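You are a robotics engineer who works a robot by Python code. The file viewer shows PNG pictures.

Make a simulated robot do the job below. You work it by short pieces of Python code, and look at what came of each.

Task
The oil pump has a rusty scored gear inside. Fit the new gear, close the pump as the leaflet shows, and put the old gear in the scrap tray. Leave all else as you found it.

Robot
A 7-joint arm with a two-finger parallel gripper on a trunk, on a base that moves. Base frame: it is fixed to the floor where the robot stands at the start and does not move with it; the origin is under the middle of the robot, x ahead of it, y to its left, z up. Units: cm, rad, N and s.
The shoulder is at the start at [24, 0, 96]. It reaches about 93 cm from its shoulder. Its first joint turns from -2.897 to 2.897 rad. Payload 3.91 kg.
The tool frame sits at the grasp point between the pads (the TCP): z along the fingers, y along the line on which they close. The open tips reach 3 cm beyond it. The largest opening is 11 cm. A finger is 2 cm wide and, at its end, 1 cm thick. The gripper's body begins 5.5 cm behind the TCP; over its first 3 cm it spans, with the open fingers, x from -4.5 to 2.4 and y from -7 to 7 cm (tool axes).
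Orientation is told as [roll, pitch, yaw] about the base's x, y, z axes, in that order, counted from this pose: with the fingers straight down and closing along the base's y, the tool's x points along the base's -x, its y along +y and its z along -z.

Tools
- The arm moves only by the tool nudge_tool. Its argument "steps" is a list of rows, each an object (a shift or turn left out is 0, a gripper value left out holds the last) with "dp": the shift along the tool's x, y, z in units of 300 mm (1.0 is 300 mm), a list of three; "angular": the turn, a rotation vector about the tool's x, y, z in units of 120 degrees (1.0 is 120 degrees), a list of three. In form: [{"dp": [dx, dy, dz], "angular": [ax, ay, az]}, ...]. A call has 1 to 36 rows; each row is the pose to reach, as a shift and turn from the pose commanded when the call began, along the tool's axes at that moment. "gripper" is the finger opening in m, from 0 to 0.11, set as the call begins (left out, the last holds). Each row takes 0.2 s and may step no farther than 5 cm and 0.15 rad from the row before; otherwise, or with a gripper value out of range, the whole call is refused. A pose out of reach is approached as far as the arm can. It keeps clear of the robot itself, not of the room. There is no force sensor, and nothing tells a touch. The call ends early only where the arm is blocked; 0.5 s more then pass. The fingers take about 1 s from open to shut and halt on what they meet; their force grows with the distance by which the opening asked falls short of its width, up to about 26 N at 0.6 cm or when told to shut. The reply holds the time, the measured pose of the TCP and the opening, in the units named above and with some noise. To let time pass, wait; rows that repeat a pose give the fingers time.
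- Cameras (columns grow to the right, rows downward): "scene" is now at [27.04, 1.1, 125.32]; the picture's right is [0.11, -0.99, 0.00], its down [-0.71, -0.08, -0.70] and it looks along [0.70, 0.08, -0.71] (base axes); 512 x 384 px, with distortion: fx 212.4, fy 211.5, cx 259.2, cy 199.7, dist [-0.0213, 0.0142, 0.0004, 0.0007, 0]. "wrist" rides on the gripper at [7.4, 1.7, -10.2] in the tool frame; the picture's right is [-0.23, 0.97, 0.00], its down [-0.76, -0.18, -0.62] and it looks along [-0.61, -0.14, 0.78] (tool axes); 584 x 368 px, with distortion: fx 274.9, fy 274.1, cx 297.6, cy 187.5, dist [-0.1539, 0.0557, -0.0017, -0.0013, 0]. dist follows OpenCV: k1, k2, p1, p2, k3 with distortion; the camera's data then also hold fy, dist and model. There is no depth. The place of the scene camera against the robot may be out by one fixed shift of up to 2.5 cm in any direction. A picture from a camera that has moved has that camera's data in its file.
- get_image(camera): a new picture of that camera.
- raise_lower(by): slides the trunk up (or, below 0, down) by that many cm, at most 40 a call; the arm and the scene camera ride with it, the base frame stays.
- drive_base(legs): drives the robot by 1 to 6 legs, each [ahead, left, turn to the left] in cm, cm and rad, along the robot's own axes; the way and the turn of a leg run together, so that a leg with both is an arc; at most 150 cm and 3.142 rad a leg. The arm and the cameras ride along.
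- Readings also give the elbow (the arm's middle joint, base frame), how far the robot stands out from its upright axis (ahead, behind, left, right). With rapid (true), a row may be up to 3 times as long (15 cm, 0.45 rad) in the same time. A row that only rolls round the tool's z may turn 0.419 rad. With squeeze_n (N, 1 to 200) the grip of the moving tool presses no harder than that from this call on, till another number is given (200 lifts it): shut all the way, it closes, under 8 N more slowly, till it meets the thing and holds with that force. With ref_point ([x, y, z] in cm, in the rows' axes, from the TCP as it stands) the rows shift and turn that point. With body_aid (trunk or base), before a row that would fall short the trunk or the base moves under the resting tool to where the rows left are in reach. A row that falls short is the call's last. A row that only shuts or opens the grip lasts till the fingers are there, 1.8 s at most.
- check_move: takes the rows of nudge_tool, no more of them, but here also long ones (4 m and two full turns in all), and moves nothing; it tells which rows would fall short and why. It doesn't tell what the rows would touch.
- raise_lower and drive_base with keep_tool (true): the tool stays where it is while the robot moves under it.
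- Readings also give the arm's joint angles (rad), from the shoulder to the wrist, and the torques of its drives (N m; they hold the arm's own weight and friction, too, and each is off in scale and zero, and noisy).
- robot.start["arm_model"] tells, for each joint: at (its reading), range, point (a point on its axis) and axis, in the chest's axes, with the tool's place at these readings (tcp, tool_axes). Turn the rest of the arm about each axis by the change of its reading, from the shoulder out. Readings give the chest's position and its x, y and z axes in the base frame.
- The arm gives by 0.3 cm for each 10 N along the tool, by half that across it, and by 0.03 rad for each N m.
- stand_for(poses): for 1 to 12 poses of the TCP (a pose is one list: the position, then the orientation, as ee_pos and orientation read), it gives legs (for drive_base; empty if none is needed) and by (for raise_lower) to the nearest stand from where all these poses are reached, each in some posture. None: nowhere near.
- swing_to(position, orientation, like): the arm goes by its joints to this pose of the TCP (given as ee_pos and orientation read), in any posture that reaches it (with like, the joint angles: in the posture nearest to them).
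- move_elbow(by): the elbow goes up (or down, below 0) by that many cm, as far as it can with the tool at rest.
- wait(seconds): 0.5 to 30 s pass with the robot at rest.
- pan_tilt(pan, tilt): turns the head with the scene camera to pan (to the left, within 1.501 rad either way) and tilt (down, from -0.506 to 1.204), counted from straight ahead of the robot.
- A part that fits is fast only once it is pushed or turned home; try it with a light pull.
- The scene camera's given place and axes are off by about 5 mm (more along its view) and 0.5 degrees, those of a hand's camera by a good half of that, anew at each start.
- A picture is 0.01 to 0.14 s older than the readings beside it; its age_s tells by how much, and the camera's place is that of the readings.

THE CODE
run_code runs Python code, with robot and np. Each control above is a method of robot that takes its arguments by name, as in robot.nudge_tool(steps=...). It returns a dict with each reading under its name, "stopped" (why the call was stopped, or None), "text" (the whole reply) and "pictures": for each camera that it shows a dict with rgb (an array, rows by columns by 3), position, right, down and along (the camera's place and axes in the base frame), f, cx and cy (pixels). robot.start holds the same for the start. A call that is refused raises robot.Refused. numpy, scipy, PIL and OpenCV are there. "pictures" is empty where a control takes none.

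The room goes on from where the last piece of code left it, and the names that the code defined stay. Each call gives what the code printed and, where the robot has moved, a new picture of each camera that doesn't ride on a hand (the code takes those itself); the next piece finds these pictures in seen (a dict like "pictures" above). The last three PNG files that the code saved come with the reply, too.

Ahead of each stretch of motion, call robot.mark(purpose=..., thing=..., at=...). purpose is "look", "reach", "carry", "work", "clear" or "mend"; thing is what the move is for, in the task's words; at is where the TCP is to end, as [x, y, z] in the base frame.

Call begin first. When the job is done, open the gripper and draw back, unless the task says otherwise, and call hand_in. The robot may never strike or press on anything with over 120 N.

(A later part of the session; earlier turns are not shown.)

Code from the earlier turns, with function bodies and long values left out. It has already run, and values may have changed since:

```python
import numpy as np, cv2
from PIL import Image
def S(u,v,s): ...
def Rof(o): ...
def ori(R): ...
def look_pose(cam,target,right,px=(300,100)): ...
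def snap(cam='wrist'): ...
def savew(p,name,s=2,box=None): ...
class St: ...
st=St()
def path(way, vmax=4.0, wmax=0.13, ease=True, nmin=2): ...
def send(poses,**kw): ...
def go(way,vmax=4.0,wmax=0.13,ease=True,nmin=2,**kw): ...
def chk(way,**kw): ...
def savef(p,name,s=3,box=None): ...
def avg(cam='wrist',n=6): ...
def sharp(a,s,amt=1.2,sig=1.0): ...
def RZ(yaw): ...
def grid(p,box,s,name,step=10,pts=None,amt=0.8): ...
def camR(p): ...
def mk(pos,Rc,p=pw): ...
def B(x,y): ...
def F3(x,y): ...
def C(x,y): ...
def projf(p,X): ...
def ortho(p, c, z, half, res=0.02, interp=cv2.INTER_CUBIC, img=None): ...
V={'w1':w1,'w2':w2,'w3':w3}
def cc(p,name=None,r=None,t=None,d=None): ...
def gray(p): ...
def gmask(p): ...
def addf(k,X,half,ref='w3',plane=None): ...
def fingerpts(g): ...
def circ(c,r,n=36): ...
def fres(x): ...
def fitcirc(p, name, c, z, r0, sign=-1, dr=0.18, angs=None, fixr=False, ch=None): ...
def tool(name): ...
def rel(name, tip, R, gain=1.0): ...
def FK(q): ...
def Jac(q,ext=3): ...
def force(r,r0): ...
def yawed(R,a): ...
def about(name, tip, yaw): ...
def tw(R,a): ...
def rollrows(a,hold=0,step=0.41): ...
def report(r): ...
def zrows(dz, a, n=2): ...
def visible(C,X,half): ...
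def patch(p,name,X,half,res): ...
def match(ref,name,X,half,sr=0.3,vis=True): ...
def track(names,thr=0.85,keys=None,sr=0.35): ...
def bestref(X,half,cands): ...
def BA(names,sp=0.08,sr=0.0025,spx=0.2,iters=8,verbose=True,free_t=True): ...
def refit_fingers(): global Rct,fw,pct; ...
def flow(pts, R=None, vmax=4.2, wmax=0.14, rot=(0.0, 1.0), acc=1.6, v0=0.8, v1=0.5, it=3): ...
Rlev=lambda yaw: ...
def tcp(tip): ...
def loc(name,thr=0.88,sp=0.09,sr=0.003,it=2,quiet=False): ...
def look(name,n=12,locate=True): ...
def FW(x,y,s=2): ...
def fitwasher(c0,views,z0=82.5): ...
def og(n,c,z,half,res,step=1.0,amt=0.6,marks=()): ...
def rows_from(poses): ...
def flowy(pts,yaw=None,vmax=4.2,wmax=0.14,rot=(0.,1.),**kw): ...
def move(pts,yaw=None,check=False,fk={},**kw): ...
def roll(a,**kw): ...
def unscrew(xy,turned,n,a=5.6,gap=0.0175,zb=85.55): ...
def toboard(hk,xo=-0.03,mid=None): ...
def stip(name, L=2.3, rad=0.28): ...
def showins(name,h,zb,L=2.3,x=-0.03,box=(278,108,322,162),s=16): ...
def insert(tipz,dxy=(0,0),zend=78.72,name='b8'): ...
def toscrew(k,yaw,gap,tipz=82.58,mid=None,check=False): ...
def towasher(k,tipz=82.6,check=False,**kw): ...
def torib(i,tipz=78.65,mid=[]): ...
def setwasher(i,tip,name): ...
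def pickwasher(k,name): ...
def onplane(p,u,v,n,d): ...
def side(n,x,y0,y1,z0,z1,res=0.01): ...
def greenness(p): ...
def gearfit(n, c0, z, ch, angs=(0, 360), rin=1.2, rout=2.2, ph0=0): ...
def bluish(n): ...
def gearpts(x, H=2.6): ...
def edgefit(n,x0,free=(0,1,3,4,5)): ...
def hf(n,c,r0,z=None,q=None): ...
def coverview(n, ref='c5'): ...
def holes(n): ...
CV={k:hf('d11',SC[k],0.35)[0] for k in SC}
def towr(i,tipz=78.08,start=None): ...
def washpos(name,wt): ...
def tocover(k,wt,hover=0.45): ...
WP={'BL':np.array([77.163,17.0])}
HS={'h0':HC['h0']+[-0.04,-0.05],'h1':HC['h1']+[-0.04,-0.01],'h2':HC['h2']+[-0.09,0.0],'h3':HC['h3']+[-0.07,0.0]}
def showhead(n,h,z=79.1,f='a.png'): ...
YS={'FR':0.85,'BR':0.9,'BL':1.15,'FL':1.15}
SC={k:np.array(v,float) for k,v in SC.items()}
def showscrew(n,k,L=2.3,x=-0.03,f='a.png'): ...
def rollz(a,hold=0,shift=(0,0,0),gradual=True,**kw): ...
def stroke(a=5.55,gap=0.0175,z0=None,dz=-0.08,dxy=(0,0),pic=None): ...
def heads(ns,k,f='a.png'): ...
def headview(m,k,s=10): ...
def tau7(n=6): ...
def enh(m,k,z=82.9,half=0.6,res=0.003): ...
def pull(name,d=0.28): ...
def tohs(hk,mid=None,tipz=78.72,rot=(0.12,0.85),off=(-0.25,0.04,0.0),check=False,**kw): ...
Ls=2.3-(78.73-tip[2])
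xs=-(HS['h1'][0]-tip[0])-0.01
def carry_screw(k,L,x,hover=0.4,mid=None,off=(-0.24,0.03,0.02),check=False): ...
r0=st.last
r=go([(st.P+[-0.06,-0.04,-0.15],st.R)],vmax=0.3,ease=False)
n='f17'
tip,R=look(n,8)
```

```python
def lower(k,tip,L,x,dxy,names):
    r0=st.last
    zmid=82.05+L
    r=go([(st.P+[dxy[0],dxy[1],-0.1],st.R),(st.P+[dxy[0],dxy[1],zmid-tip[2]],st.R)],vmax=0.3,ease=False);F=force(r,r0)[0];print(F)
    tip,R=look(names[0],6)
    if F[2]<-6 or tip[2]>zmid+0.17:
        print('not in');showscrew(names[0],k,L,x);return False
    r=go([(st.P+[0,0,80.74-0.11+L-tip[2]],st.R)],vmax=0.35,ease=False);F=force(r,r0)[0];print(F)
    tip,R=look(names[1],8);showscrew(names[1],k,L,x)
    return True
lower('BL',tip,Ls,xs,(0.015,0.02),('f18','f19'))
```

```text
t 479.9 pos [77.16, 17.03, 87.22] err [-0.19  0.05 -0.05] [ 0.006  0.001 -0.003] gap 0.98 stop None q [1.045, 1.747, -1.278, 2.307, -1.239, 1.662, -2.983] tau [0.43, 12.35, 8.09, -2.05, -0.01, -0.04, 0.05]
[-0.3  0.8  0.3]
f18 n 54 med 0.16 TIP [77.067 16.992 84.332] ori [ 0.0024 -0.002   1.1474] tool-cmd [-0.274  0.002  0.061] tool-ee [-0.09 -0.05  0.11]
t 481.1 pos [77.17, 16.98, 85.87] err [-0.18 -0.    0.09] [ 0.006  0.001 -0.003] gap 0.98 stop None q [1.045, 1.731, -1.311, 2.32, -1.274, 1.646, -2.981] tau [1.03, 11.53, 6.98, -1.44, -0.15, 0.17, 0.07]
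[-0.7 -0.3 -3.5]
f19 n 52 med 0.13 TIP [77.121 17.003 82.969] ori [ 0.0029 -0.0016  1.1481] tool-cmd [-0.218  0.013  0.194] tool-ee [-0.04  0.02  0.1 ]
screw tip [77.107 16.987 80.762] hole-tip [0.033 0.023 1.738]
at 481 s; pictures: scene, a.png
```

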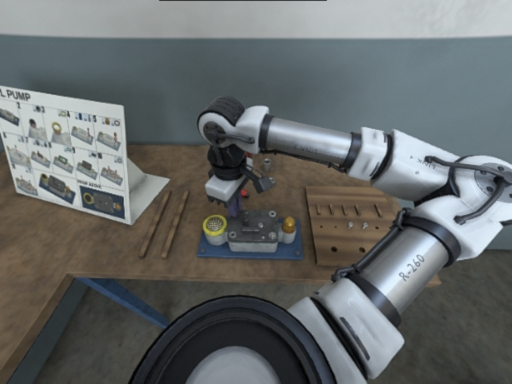

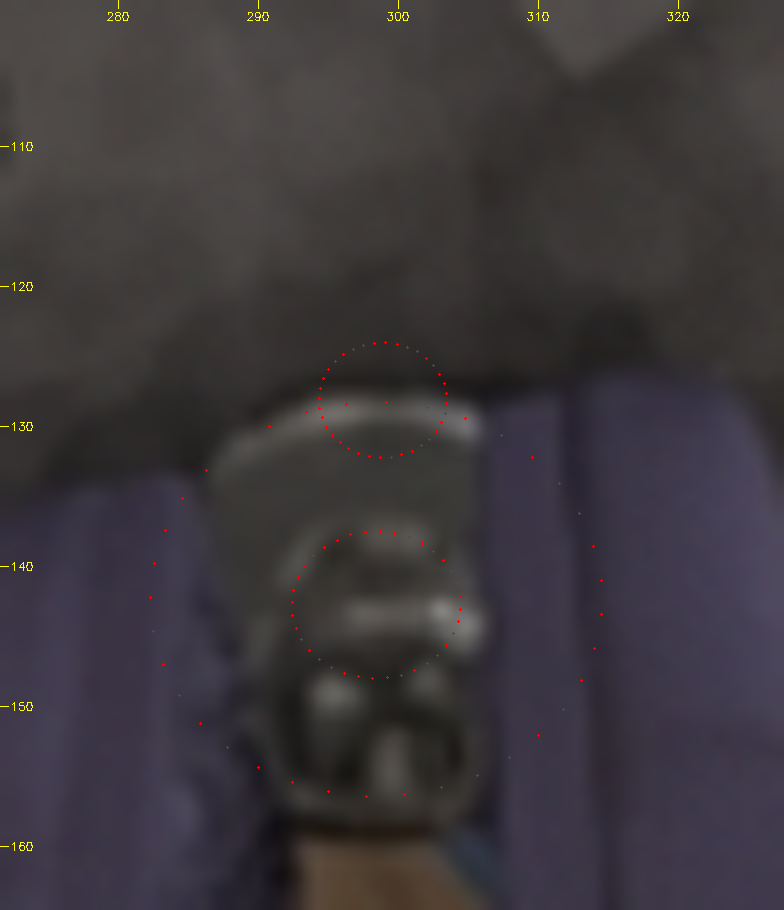

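```python
robot.mark(purpose='work',thing='cover screw',at=[float(x) for x in st.P+[0,0,-0.15]])
r=rollz(-5.6,shift=[0,0,-0.04])
n='h_BL0';tip,R=look(n,8)
if tip[2]<82.94:
    for i,(z0,dz) in enumerate([(85.80,-0.08),(85.74,-0.08),(85.71,-0.05),(85.70,-0.05)]):
        r=stroke(a=5.6,z0=z0,dz=dz,pic=f'h_BL{i+1}',dxy=(0.02,0.0) if i==0 else (0,0))
        if not 0.85<r['finger_gap']<1.1 or r['stopped']: break
    ns=[m for m in V if m.startswith('h_BL')][1:]
    Image.fromarray(np.hstack([headview(m,'BL',7) for m in ['r4']+ns])).save('a.png')
    Image.fromarray(np.hstack([enh(m,'BL',82.9+0.08*(5-i),res=0.004) for i,m in enumerate(ns)])).save('b.png')
```

```text
t 484.7 pos [77.24, 17.14, 85.91] err [-0.11  0.16  0.17] [ 0.004  0.    -0.   ] gap 0.98 stop None q [1.084, 1.901, -1.382, 2.323, -1.203, 1.478, 2.564] tau [0.27, 11.91, 6.98, -2.2, 0.15, -0.14, 0.08]
h_BL0 n 10 med 0.2 TIP [77.14  16.992 82.859] ori [-0.0019 -0.0026  1.8321] tool-cmd [-0.208  0.001  0.123] tool-ee [-0.1  -0.16 -0.05]
t 488.7 pos [77.28, 17.09, 85.87] err [-0.09  0.11  0.07] [ 0.008  0.    -0.002] gap 1.78 stop None q [1.016, 1.62, -1.265, 2.321, -1.321, 1.754, -2.951] tau [0.3, 12.69, 8.04, -1.34, -0.04, 0.1, -0.05]
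h_BL1 n 48 med 0.16 TIP [77.145 16.969 82.84 ] ori [ 0.0016 -0.004   1.1472] tool-cmd [-0.22  -0.026  0.04 ] tool-ee [-0.14 -0.13 -0.03]
t 492.9 pos [77.11, 16.99, 85.72] err [-0.26  0.01  0.  ] [ 0.002 -0.002  0.001] gap 1.0 stop None q [1.091, 1.941, -1.396, 2.321, -1.185, 1.443, 2.548] tau [0.28, 12.33, 8.23, -2.36, 0.09, -0.1, 0.08]
   F [ 1.9  0.7 -0.2] tau7 0.08 gap 1.0
t 497.2 pos [77.31, 16.93, 85.81] err [-0.06 -0.05  0.07] [ 0.003 -0.001 -0.   ] gap 1.76 stop None q [1.005, 1.592, -1.258, 2.323, -1.339, 1.782, -2.943] tau [-0.07, 13.26, 7.7, -1.33, -0.1, -0.14, 0.02]
h_BL2 n 49 med 0.17 TIP [77.115 16.974 82.816] ori [-3.00e-04 -1.00e-04  1.15e+00] tool-cmd [-0.251 -0.008  0.076] tool-ee [-0.2   0.04  0.01]
t 501.7 pos [77.32, 16.93, 85.61] err [-0.05 -0.05 -0.05] [ 0.004 -0.003 -0.005] gap 0.96 stop None q [1.084, 1.895, -1.379, 2.323, -1.206, 1.484, 2.571] tau [0.25, 12.38, 7.61, -2.11, -0.02, -0.03, 0.02]
   F [ 1.6  0.  -1.3] tau7 0.02 gap 0.96
t 506.0 pos [77.28, 16.97, 85.61] err [-0.09 -0.01 -0.1 ] [0.005 0.    0.005] gap 1.77 stop None q [1.014, 1.623, -1.276, 2.325, -1.326, 1.747, -2.955] tau [0.12, 13.51, 7.98, -1.51, -0.05, 0.08, -0.02]
h_BL3 n 50 med 0.15 TIP [77.07  17.025 82.707] ori [ 1.1000e-03 -9.0000e-04  1.1552e+00] tool-cmd [-0.293  0.039 -0.003] tool-ee [-0.21  0.05  0.1 ]
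t 510.4 pos [77.32, 16.93, 85.58] err [-0.05 -0.05 -0.08] [ 0.004 -0.001 -0.003] gap 0.97 stop None q [1.079, 1.878, -1.377, 2.325, -1.218, 1.497, 2.578] tau [0.11, 11.49, 7.65, -2.84, -0.02, 0.01, -0.01]
   F [ 3.5  1.7 -4.1] tau7 -0.01 gap 0.97
t 514.4 pos [77.3, 16.94, 85.63] err [-0.07 -0.04 -0.07] [ 0.006 -0.002  0.004] gap 1.76 stop None q [1.012, 1.613, -1.267, 2.323, -1.328, 1.758, -2.951] tau [-0.26, 13.33, 8.05, -1.07, -0.01, 0.05, -0.03]
h_BL4 n 49 med 0.14 TIP [77.098 17.004 82.733] ori [ 0.0017 -0.0032  1.1516] tool-cmd [-0.266  0.011  0.033] tool-ee [-0.2   0.05  0.1 ]
t 518.8 pos [77.31, 16.94, 85.58] err [-0.06 -0.04 -0.07] [ 0.001 -0.006 -0.002] gap 0.97 stop None q [1.089, 1.925, -1.393, 2.327, -1.196, 1.452, 2.559] tau [0.25, 12.26, 7.77, -1.32, 0.62, 0.11, 0.06]
   F [-0.1 -0.1 -1.3] tau7 0.06 gap 0.97
at 519 s; pictures: scene, a.png, b.png
```

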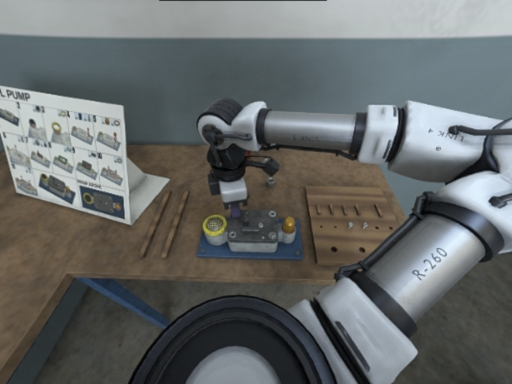

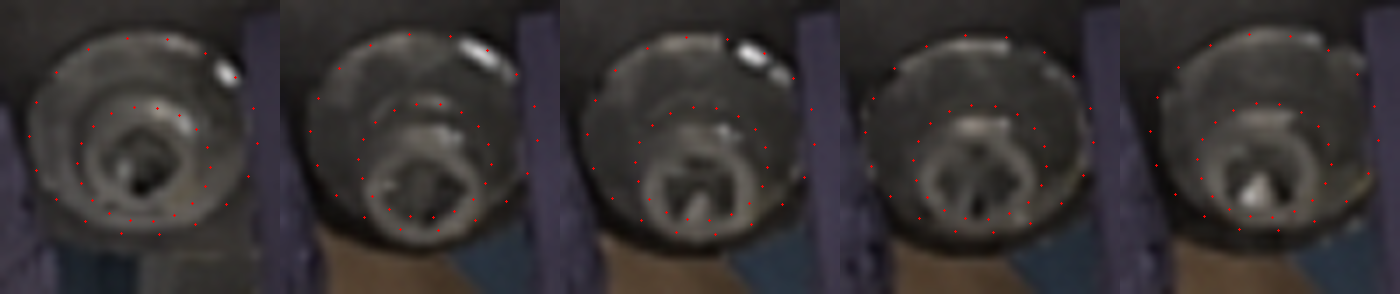

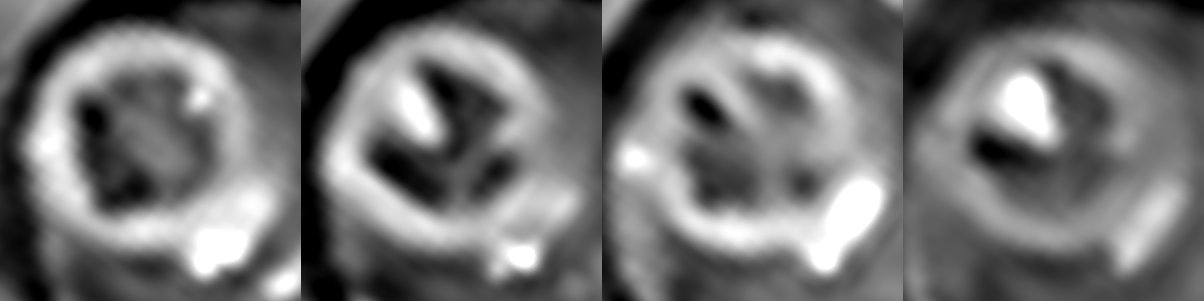

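```python
r=stroke(a=5.6,z0=85.65,dz=-0.02,pic='h_BL5')
look('h_BL6',25)
Image.fromarray(np.hstack([headview(m,'BL',9) for m in ['r4','h_BL5','h_BL0','h_BL6']])).save('a.png')
Image.fromarray(np.hstack([enh(m,'BL',z,res=0.004) for m,z in [('h_BL4',83.06),('h_BL5',82.98),('h_BL0',83.3),('h_BL6',82.9)]])).save('b.png')
```

```text
t 523.2 pos [77.32, 16.89, 85.6] err [-0.05 -0.09 -0.05] [ 0.006  0.    -0.002] gap 1.77 stop None q [1.005, 1.585, -1.26, 2.325, -1.342, 1.784, -2.943] tau [0.63, 12.32, 8.59, -1.19, 0.04, -0.04, -0.05]
h_BL5 n 50 med 0.16 TIP [77.109 16.958 82.697] ori [ 0.0018 -0.0023  1.147 ] tool-cmd [-0.254 -0.032  0.047] tool-ee [-0.21  0.06  0.1 ]
t 527.6 pos [77.31, 16.96, 85.58] err [-0.06 -0.02 -0.05] [ 0.004 -0.005  0.005] gap 0.96 stop None q [1.084, 1.902, -1.386, 2.327, -1.208, 1.471, 2.562] tau [0.26, 12.14, 7.95, -3.13, -0.06, -0.08, 0.1]
   F [ 4.5  0.7 -2.9] tau7 0.1 gap 0.96
h_BL6 n 10 med 0.26 TIP [77.138 17.016 82.681] ori [-4.2000e-03 -1.0000e-04  1.8371e+00] tool-cmd [-0.239  0.03   0.051] tool-ee [-0.18  0.05  0.1 ]
at 528 s; pictures: scene, a.png, b.png
```

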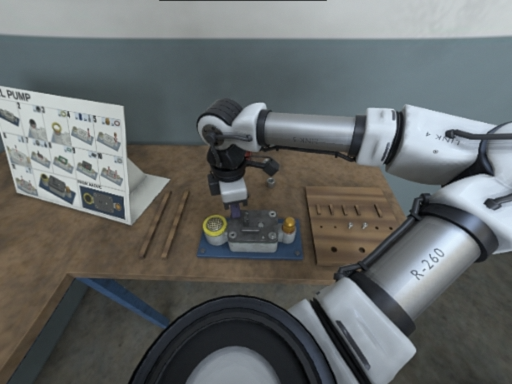

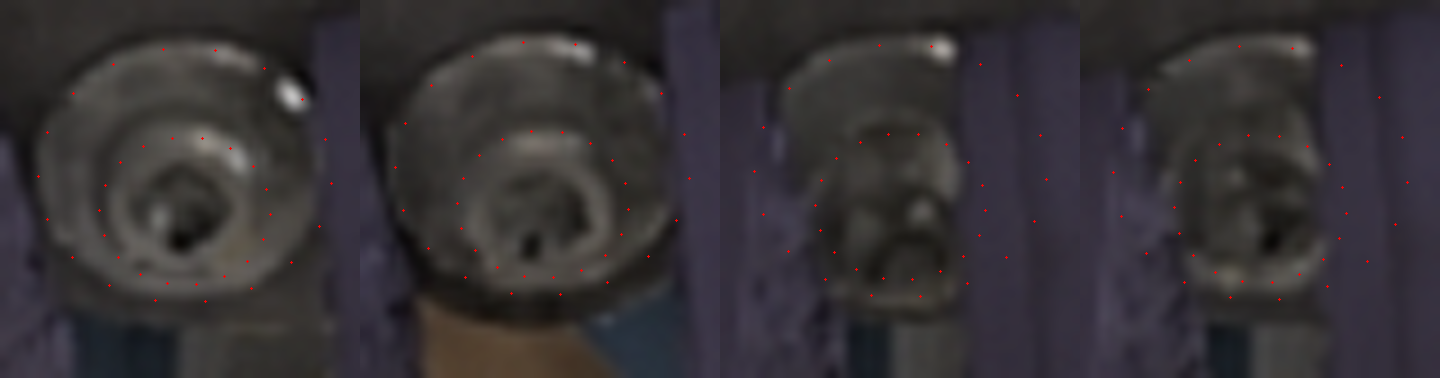

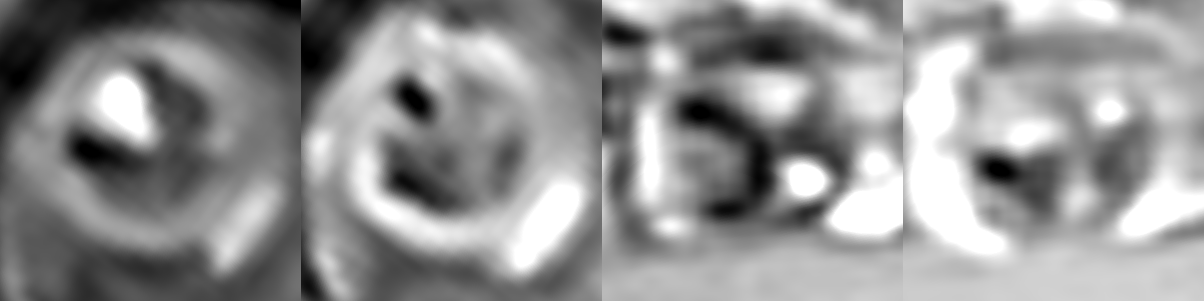

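```python
rise,r=pull(('h_BL6','h_BL7'))
if rise<0.16 and r['finger_gap']>0.85:
    robot.mark(purpose='clear',thing='cover screw',at=[float(x) for x in st.P])
    r=send([(st.P,st.R)],gripper=0.02)
    look('h_BL8',25)
    Image.fromarray(np.hstack([enh(m,'BL',z) for m,z in [('r4',82.9),('h_BL5',82.98),('h_BL8',82.9)]])).save('a.png')
    Image.fromarray(np.hstack([headview(m,'BL') for m in ['r4','h_BL5','h_BL8']])).save('b.png')
```

```text
t 528.2 pos [77.31, 16.96, 85.58] err [-0.06 -0.02 -0.33] [ 0.004 -0.005  0.005] gap 0.97 stop None q [1.084, 1.904, -1.386, 2.327, -1.208, 1.471, 2.562] tau [0.44, 13.47, 10.36, -3.57, 0.04, 0.11, -0.04]
h_BL7 n 10 med 0.31 TIP [77.135 17.014 82.682] ori [-4.0000e-03 -5.0000e-04  1.8364e+00] tool-cmd [-0.241  0.027 -0.228] tool-ee [-0.19  0.05  0.1 ]
pull F [-1.7 -0.9  9.2] rise 0.001 gap 0.97
t 529.0 pos [77.33, 16.97, 85.79] err [-0.04 -0.01 -0.12] [ 0.004 -0.005  0.005] gap 2.0 stop None q [1.084, 1.904, -1.382, 2.321, -1.204, 1.475, 2.559] tau [0.19, 12.25, 8.05, -2.66, -0.01, -0.03, 0.02]
h_BL8 n 11 med 0.24 TIP [77.251 17.013 82.924] ori [-3.4000e-03 -1.0000e-04  1.8369e+00] tool-cmd [-0.124  0.027  0.014] tool-ee [-0.09  0.04  0.13]
at 529 s; pictures: scene, a.png, b.png
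```

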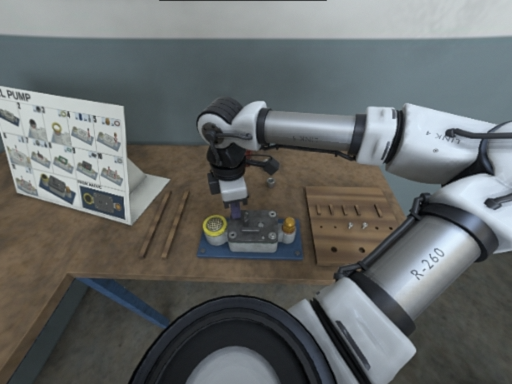

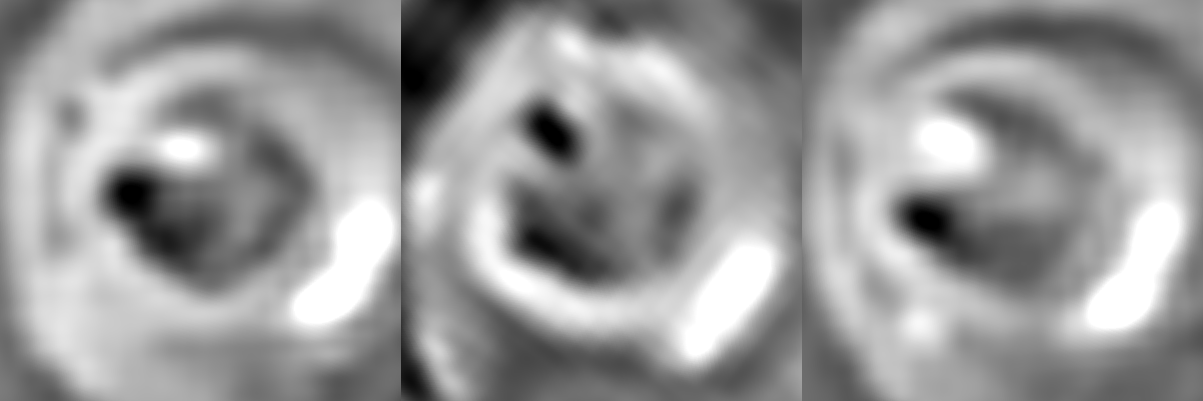

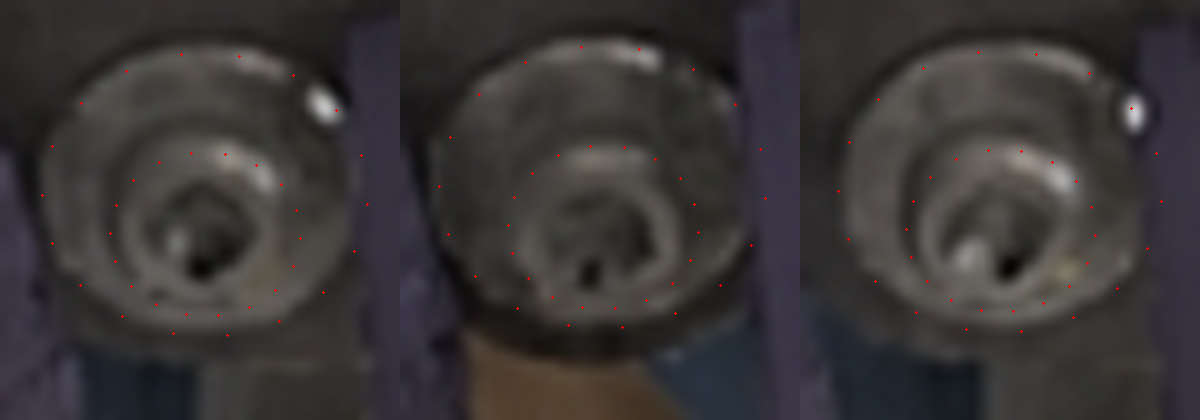

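```python
def tohs(hk,mid=None,tipz=78.74,rot=(0.05,0.88),off=(-0.23,0.04,-0.03),check=False,**kw):
    T=np.array([*HS[hk],tipz+3])-np.array(off)
    up=st.P.copy();up[2]=90.6
    pts=[up]+(mid or [])+[[T[0]*.9+up[0]*.1,T[1]+2.5,90.0],T+[0,0,5],T]
    fk=dict(rot=rot,v1=0.3,acc=1.2)
    if kw.get('rapid'): fk['wmax']=0.38
    if check: return move(pts,0,check=True,fk=fk,**kw)
    robot.mark(purpose='reach',thing='cover screw',at=[float(x) for x in T])
    return move(pts,0,fk=fk,**kw)
print(st.yaw)
tohs('h2',mid=[[77.3,8,91.0]],rapid=True,check=True)
```

```text
-4.449999999999999
16 every row is in reach
[[77.4, 17.0, 86.7], [77.4, 16.9, 88.6], [77.4, 14.9, 90.5], [77.3, 12.1, 90.8], [77.3, 9.2, 90.9], [77.3, 6.3, 90.8], [77.2, 3.4, 90.7], [77.2, 0.5, 90.6], [77.1, -2.4, 90.4], [77.1, -5.2, 90.1], [77.0, -8.1, 89.7], [77.0, -10.8, 88.6], [76.9, -12.0, 86.1], [76.9, -12.2, 83.5], [76.9, -12.2, 82.1], [76.9, -12.2, 81.8]]
at 529 s; pictures: scene
```

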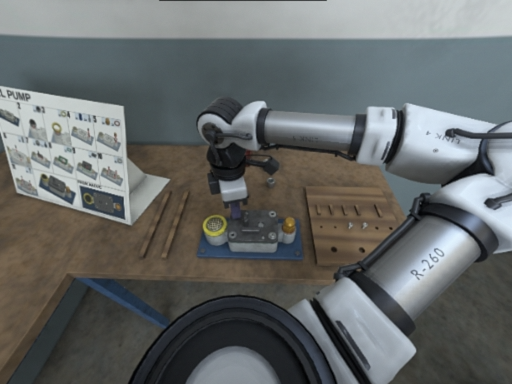

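```python
r=tohs('h2',mid=[[77.3,8,91.0]],rapid=True)
n='f20';tip,R=look(n,10)
print('head-tip',(np.r_[HS['h2'],78.7]-tip).round(3))
showhead(n,HS['h2']);
```

```text
t 532.6 pos [76.87, -11.92, 81.81] err [-0.06  0.28  0.04] [ 0.006 -0.001 -0.   ] gap 2.0 stop None q [1.703, 1.644, -1.447, 2.124, -1.442, 1.639, -2.71] tau [0.33, 14.99, 9.52, -0.96, 0.07, 0.01, -0.01]
f20 n 6 med 0.2 TIP [ 76.708 -12.087  78.708] ori [ 0.0022  0.0015 -0.0001] tool-cmd [-0.22   0.105 -0.062] tool-ee [-0.16 -0.17 -0.1 ]
head-tip [-0.006 -0.072 -0.008]
at 533 s; pictures: scene, a.png
```

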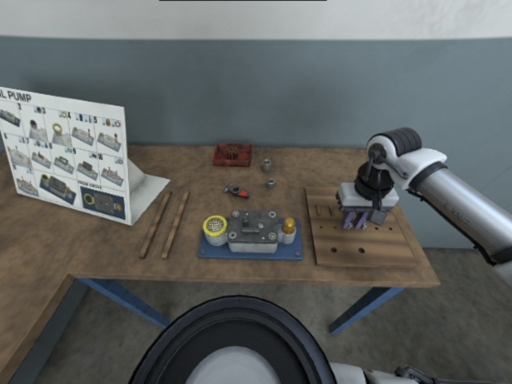

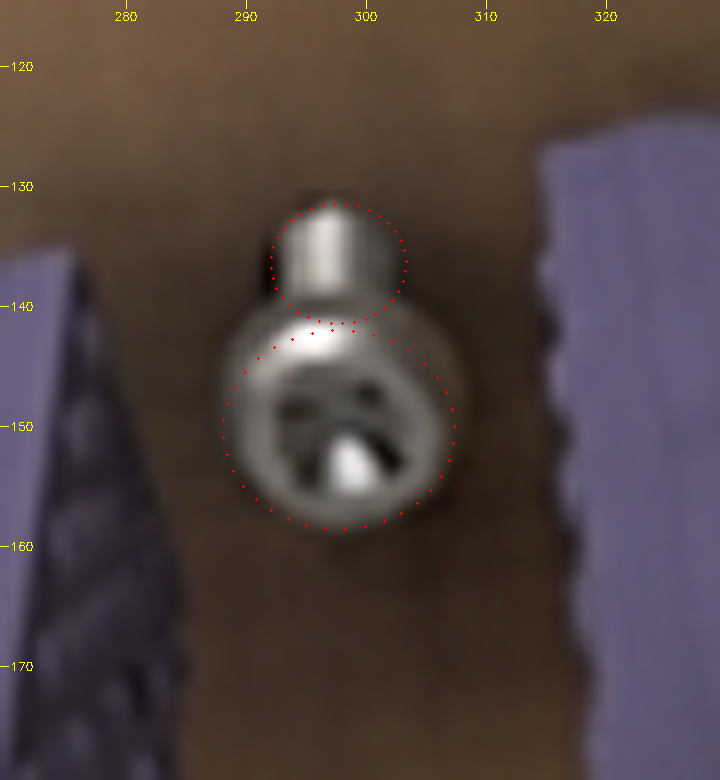

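```python
Ls=2.3-(78.73-tip[2]);xs=0.0;print(Ls,xs)
r=send([(st.P,st.R)],gripper=0.0)
if 0.9<r['finger_gap']<1.05:
    r=carry_screw('FL',Ls,xs,mid=[[72.0,10,92.8]],off=(-0.21,0.04,0.0))
    n='f21';tip,R=look(n,12);showscrew(n,'FL',Ls,xs);
```

```text
2.2781681929696047 0.0
t 533.4 pos [76.88, -11.94, 81.81] err [-0.05  0.26  0.04] [ 0.006 -0.001 -0.   ] gap 0.97 stop None q [1.703, 1.644, -1.447, 2.122, -1.442, 1.639, -2.71] tau [0.05, 14.43, 9.43, -0.33, 0.04, 0.01, 0.0]
t 536.7 pos [70.97, 16.98, 88.0] err [-0.17 -0.07 -0.18] [ 0.005 -0.002  0.001] gap 0.97 stop None q [1.134, 1.813, -1.192, 2.477, -1.126, 1.6, -2.896] tau [0.45, 11.15, 7.31, -3.22, 0.02, -0.07, 0.01]
f21 n 64 med 0.12 TIP [70.882 17.015 85.196] ori [-7.0000e-04 -3.1000e-03  1.1519e+00] tool-cmd [-0.266 -0.041  0.018] tool-ee [-0.09  0.03  0.2 ]
screw tip [70.886 17.02  82.918] hole-tip [ 0.046  0.067 -0.418]
at 537 s; pictures: scene, a.png
```

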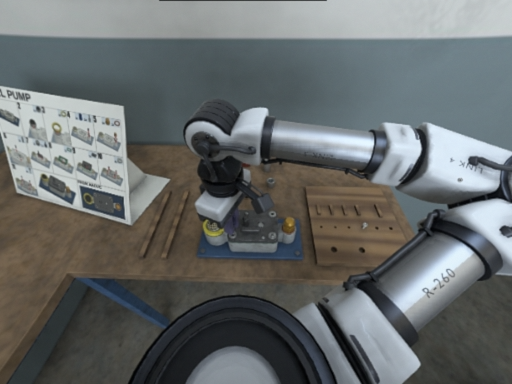

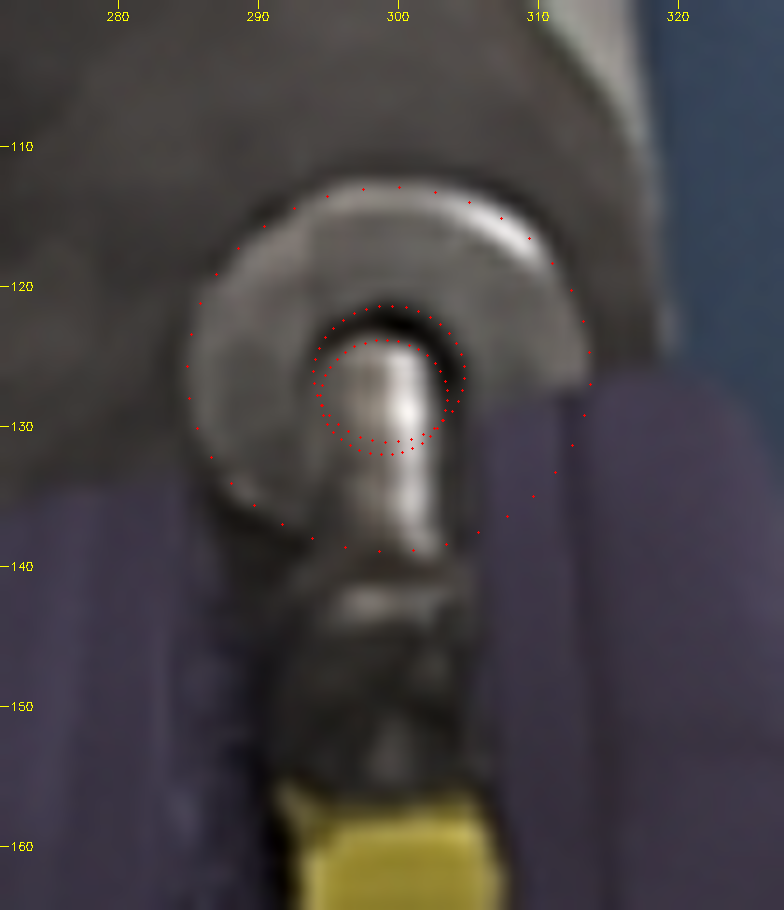

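```python
robot.mark(purpose='carry',thing='cover screw',at=[float(x) for x in st.P+[0,0,-2.2]])
r0=st.last
r=go([(st.P+[0.015,0.05,-0.25],st.R)],vmax=0.3,ease=False);print(force(r,r0)[0])
n='f22';tip,R=look(n,8);showscrew(n,'FL',Ls,xs);
```

```text
t 537.4 pos [71.1, 16.96, 87.93] err [-0.06 -0.14  0.  ] [ 0.003 -0.001  0.001] gap 0.97 stop None q [1.134, 1.81, -1.199, 2.478, -1.133, 1.599, -2.894] tau [0.34, 10.84, 6.78, -2.86, -0.03, -0.09, 0.0]
[ 0.1  0.4 -2.4]
f22 n 63 med 0.13 TIP [70.897 17.001 84.958] ori [-6.0000e-04 -3.0000e-03  1.1511e+00] tool-cmd [-0.265 -0.104  0.03 ] tool-ee [-0.21  0.03  0.03]
screw tip [70.901 17.007 82.68 ] hole-tip [ 0.031  0.081 -0.18 ]
at 537 s; pictures: scene, a.png
```

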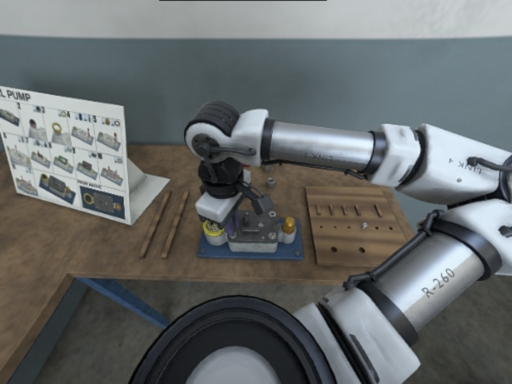

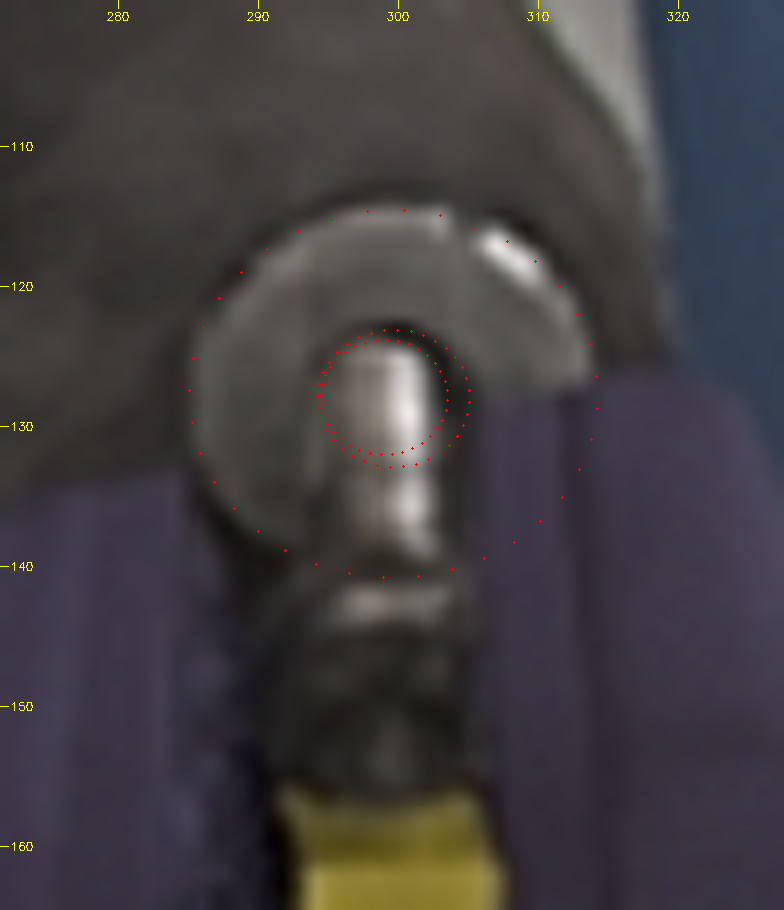

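```python
r=go([(st.P+[0.0,0.05,-0.05],st.R)],vmax=0.3,ease=False)
n='f23';tip,R=look(n,8);showscrew(n,'FL',Ls,xs);
```

```text
t 538.1 pos [70.93, 17.09, 87.73] err [-0.23 -0.06 -0.15] [ 0.003 -0.001 -0.   ] gap 0.97 stop None q [1.131, 1.812, -1.203, 2.48, -1.136, 1.595, -2.89] tau [0.37, 11.05, 6.89, -2.73, -0.06, -0.09, 0.03]
f23 n 63 med 0.15 TIP [70.895 17.111 84.848] ori [-3.0000e-04 -2.4000e-03  1.1509e+00] tool-cmd [-0.265 -0.043 -0.03 ] tool-ee [-0.04  0.01  0.12]
screw tip [70.898 17.115 82.57 ] hole-tip [ 0.034 -0.027 -0.07 ]
at 538 s; pictures: scene, a.png
```

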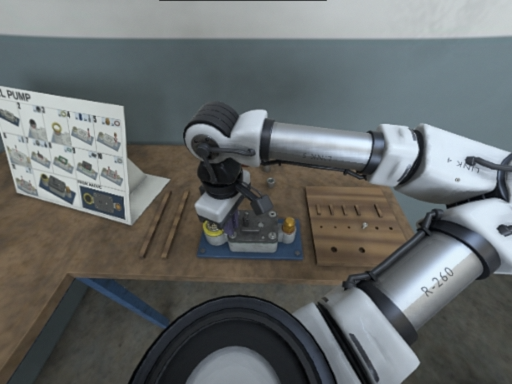

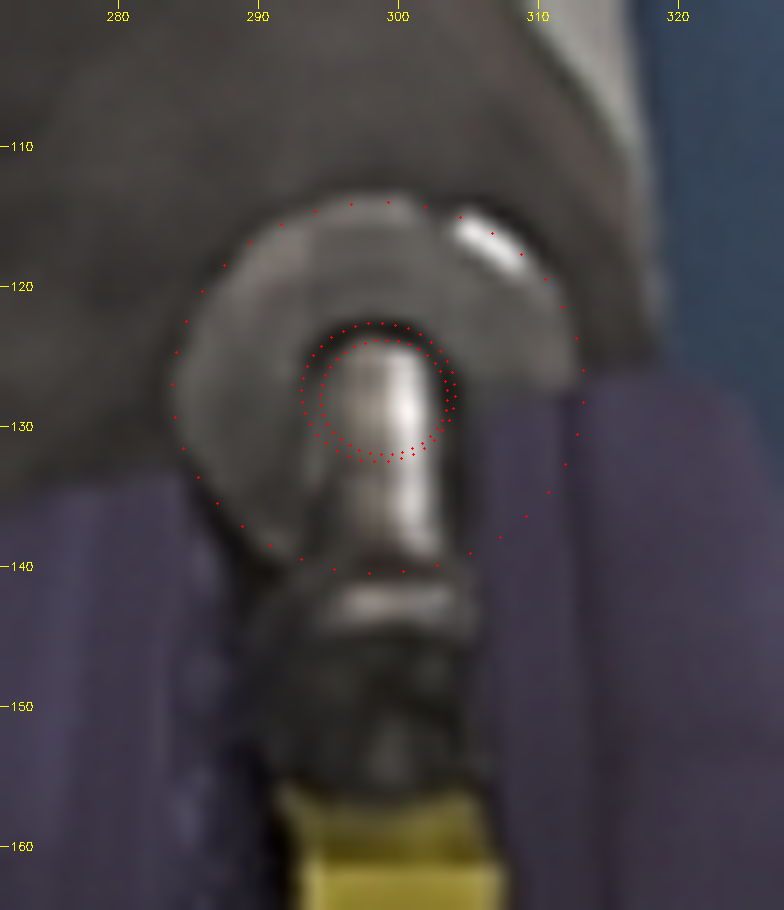

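```python
lower('FL',tip,Ls,xs,(0.01,-0.01),('f24','f25'))
print(st.P)
for m in ['r8','r9','r10']: print(m,V[m]['cmdP'],tool(m)[0].round(3))
```

```text
t 538.9 pos [70.99, 17.09, 87.41] err [-0.18 -0.05  0.05] [ 0.003 -0.001  0.001] gap 0.97 stop None q [1.129, 1.806, -1.215, 2.485, -1.148, 1.59, -2.889] tau [0.5, 10.89, 7.06, -3.0, -0.04, -0.07, 0.01]
[ 0.3 -0.1  0.5]
f24 n 51 med 0.13 TIP [70.88  17.113 84.437] ori [-4.0000e-04 -2.1000e-03  1.1508e+00] tool-cmd [-0.29  -0.03   0.079] tool-ee [-0.11  0.02  0.03]
t 540.1 pos [71.1, 17.05, 85.94] err [-0.07 -0.09  0.11] [ 0.003 -0.001  0.001] gap 0.97 stop None q [1.126, 1.792, -1.258, 2.499, -1.19, 1.573, -2.882] tau [0.48, 10.73, 5.98, -1.74, -0.05, 0.05, -0.07]
[-1.1 -0.4 -3.3]
f25 n 45 med 0.16 TIP [70.932 17.1   83.022] ori [-1.0000e-03 -1.2000e-03  1.1512e+00] tool-cmd [-0.239 -0.04   0.193] tool-ee [-0.17  0.05  0.08]
screw tip [70.935 17.101 80.744] hole-tip [-0.003 -0.013  1.756]
[71.16682614 17.1377882  85.82924821]
r8 [71.121 17.035 85.65 ] [70.939 17.102 85.665]
r9 [71.121 17.035 85.69 ] [70.891 17.013 85.762]
r10 [71.121  17.075  86.3604] [70.833 17.069 86.285]
at 540 s; pictures: scene, a.png
```

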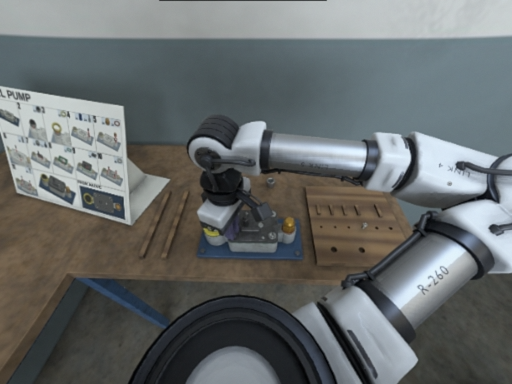

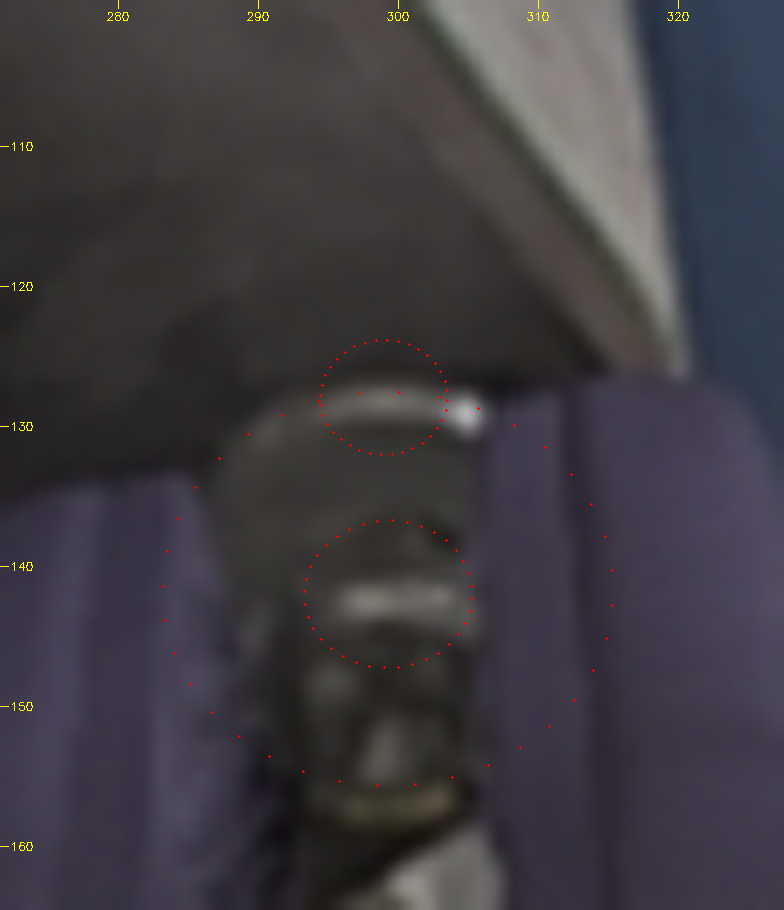

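```python
robot.mark(purpose='work',thing='cover screw',at=[float(x) for x in st.P+[0,0,-0.2]])
r=rollz(-5.6,shift=[-0.02,-0.05,-0.04])
n='h_FL0';tip,R=look(n,8)
if tip[2]<82.99:
    for i,(z0,dz) in enumerate([(85.80,-0.08),(85.74,-0.08),(85.71,-0.05),(85.69,-0.05),(85.65,-0.02)]):
        r=stroke(a=5.6,gap=0.0145,z0=z0,dz=dz,pic=f'h_FL{i+1}')
        if not 0.85<r['finger_gap']<1.1 or r['stopped']: break
    look('h_FL6',25)
    ns=[m for m in V if m.startswith('h_FL')][1:]
    Image.fromarray(np.hstack([headview(m,'FL',6) for m in ['r8']+ns])).save('a.png')
    Image.fromarray(np.hstack([enh(m,'FL',82.9+0.08*(5-i),res=0.005) for i,m in enumerate(ns)])).save('b.png')
```

```text
t 543.7 pos [71.08, 17.22, 85.74] err [-0.07  0.13 -0.05] [ 0.002 -0.004  0.002] gap 0.97 stop None q [1.166, 1.922, -1.297, 2.503, -1.148, 1.447, 2.669] tau [0.24, 10.8, 5.37, -1.66, 0.12, -0.18, 0.02]
h_FL0 n 15 med 0.26 TIP [70.943 17.091 82.919] ori [-1.8000e-03  1.6000e-03  1.8349e+00] tool-cmd [-0.21   0.006  0.13 ] tool-ee [-0.14 -0.13  0.18]
t 547.9 pos [71.06, 17.11, 85.84] err [-0.09  0.02  0.04] [ 0.007 -0.     0.003] gap 1.48 stop None q [1.058, 1.595, -1.204, 2.503, -1.257, 1.761, -2.813] tau [-0.18, 11.97, 7.48, -2.11, 0.12, 0.05, -0.02]
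h_FL1 n 43 med 0.11 TIP [70.889 17.168 82.851] ori [ 0.0012 -0.0034  1.1529] tool-cmd [-0.259  0.07   0.051] tool-ee [-0.17  0.05  0.01]
t 552.3 pos [70.89, 17.16, 85.65] err [-0.26  0.07 -0.07] [ 0.006 -0.002  0.002] gap 0.98 stop None q [1.176, 1.951, -1.302, 2.503, -1.133, 1.419, 2.655] tau [0.22, 10.77, 6.65, -1.87, 0.72, 0.1, 0.06]
   F [-0.4  0.2 -3.2] tau7 0.06 gap 0.98
t 556.3 pos [71.01, 17.29, 85.58] err [-0.14  0.2  -0.16] [ 0.006  0.002 -0.   ] gap 1.46 stop None q [1.066, 1.621, -1.216, 2.501, -1.251, 1.737, -2.819] tau [-0.11, 12.2, 7.09, -1.87, -0.06, -0.07, -0.06]
h_FL2 n 44 med 0.11 TIP [70.915 17.151 82.7  ] ori [ 2.2000e-03 -1.0000e-03  1.1495e+00] tool-cmd [-0.227  0.057 -0.04 ] tool-ee [-0.09 -0.14  0.12]
t 560.7 pos [70.98, 17.28, 85.55] err [-0.17  0.19 -0.11] [ 0.004 -0.003 -0.002] gap 0.96 stop None q [1.161, 1.908, -1.3, 2.505, -1.159, 1.456, 2.677] tau [0.7, 11.31, 6.67, -2.64, 0.1, 0.1, 0.07]
   F [ 1.6 -0.9 -1.7] tau7 0.07 gap 0.96
t 565.0 pos [70.96, 16.93, 85.71] err [-0.19 -0.16  0.  ] [ 0.005 -0.002  0.004] gap 1.46 stop None q [1.061, 1.592, -1.206, 2.505, -1.26, 1.765, -2.815] tau [-0.09, 11.95, 7.23, -1.57, -0.09, 0.04, 0.0]
h_FL3 n 43 med 0.14 TIP [70.852 17.041 82.713] ori [ 0.     -0.0019  1.1514] tool-cmd [-0.298 -0.052  0.003] tool-ee [-0.11  0.11  0.  ]
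t 569.5 pos [71.13, 16.95, 85.55] err [-0.02 -0.14 -0.11] [ 0.003 -0.004 -0.008] gap 0.96 stop None q [1.173, 1.943, -1.309, 2.505, -1.147, 1.424, 2.669] tau [0.02, 10.65, 7.37, -2.03, 0.65, -0.64, -0.02]
   F [ 0.3  2.2 -0.7] tau7 -0.02 gap 0.96
t 573.8 pos [71.09, 17.14, 85.57] err [-0.06  0.05 -0.12] [-0.003  0.001 -0.002] gap 1.44 stop None q [1.063, 1.618, -1.218, 2.503, -1.255, 1.744, -2.813] tau [1.25, 11.51, 7.53, -1.88, 0.09, -0.08, -0.08]
h_FL4 n 43 med 0.16 TIP [70.912 17.12  82.676] ori [-0.002   0.0051  1.1491] tool-cmd [-0.234  0.048 -0.014] tool-ee [-0.18 -0.    0.11]
t 578.2 pos [71.08, 17.11, 85.56] err [-0.07  0.02 -0.08] [-0.002 -0.003  0.002] gap 0.97 stop None q [1.159, 1.906, -1.299, 2.505, -1.161, 1.459, 2.679] tau [-0.19, 11.04, 7.52, -2.65, 0.23, -0.7, 0.03]
   F [ 1.8  4.1 -2. ] tau7 0.03 gap 0.97
t 582.5 pos [71.14, 17.1, 85.57] err [-0.01  0.01 -0.08] [ 0.006  0.001 -0.002] gap 1.44 stop None q [1.058, 1.59, -1.206, 2.501, -1.26, 1.766, -2.81] tau [0.2, 12.86, 6.98, -2.03, 0.07, -0.04, 0.02]
h_FL5 n 43 med 0.11 TIP [70.961 17.098 82.677] ori [ 9.0000e-04 -2.1000e-03  1.1481e+00] tool-cmd [-0.185  0.003  0.027] tool-ee [-0.18 -0.01  0.11]
t 586.9 pos [71.08, 17.15, 85.56] err [-0.07  0.06 -0.07] [ 0.006  0.003 -0.003] gap 0.97 stop None q [1.169, 1.932, -1.307, 2.503, -1.145, 1.429, 2.663] tau [0.9, 10.87, 5.58, -2.56, 0.08, 0.67, 0.11]
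   F [ 2.3 -0.7 -6.3] tau7 0.11 gap 0.97
h_FL6 n 15 med 0.28 TIP [70.945 17.135 82.678] ori [ 0.0021 -0.0023  1.8343] tool-cmd [-0.194  0.042  0.048] tool-ee [-0.13 -0.02  0.12]
at 587 s; pictures: scene, a.png, b.png
```

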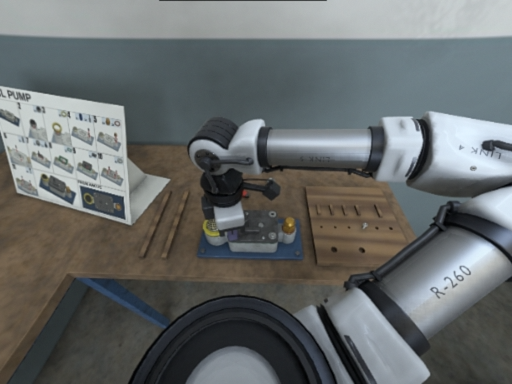

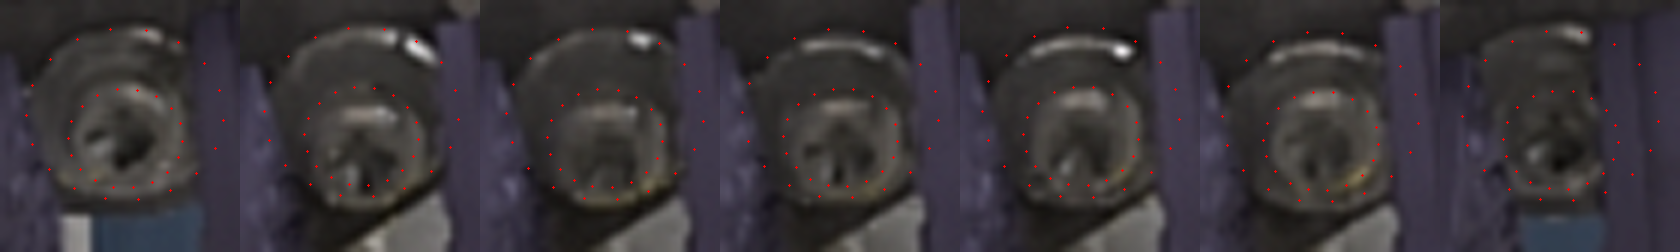

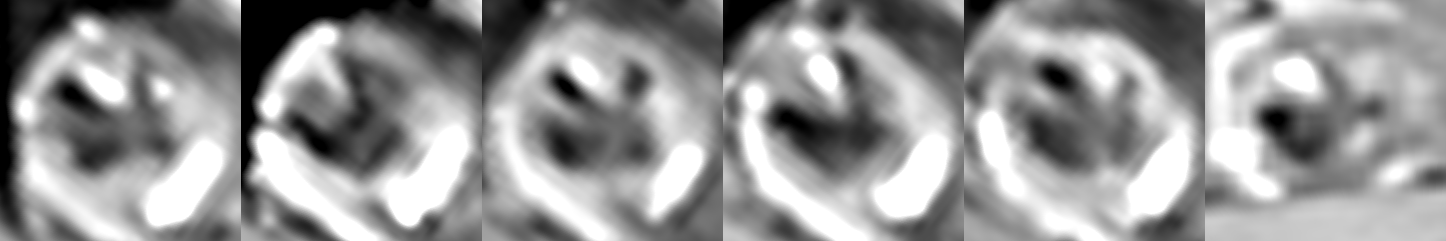

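```python
rise,r=pull(('h_FL6','h_FL7'))
if rise<0.16 and r['finger_gap']>0.85:
    robot.mark(purpose='clear',thing='cover screw',at=[float(x) for x in st.P])
    r=send([(st.P,st.R)],gripper=0.015)
    look('h_FL8',25)
    Image.fromarray(np.hstack([enh(m,'FL',z) for m,z in [('r8',82.9),('h_FL5',82.98),('h_FL8',82.9)]])).save('a.png')
    Image.fromarray(np.hstack([headview(m,'FL') for m in ['r8','h_FL5','h_FL8']])).save('b.png')
```

```text
t 587.4 pos [71.08, 17.15, 85.56] err [-0.07  0.06 -0.35] [ 0.004  0.004 -0.003] gap 0.96 stop None q [1.169, 1.936, -1.307, 2.501, -1.141, 1.431, 2.663] tau [1.43, 11.12, 8.13, -4.04, -0.03, 0.92, -0.04]
h_FL7 n 15 med 0.27 TIP [70.938 17.128 82.678] ori [ 5.4000e-03 -1.7000e-03  1.8309e+00] tool-cmd [-0.192  0.039 -0.232] tool-ee [-0.12 -0.02  0.12]
pull F [-0.  -1.  10.2] rise 0.0 gap 0.96
t 588.2 pos [71.01, 17.21, 85.82] err [-0.14  0.12 -0.09] [ 0.002 -0.006 -0.003] gap 1.47 stop None q [1.173, 1.936, -1.299, 2.505, -1.143, 1.429, 2.667] tau [-0.06, 11.14, 6.88, -3.22, 0.05, 0.03, -0.01]
h_FL8 n 14 med 0.14 TIP [70.926 17.11  82.887] ori [-4.0000e-03 -9.0000e-04  1.8309e+00] tool-cmd [-0.232  0.016 -0.023] tool-ee [-0.1  -0.11  0.07]
at 588 s; pictures: scene, a.png, b.png
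```

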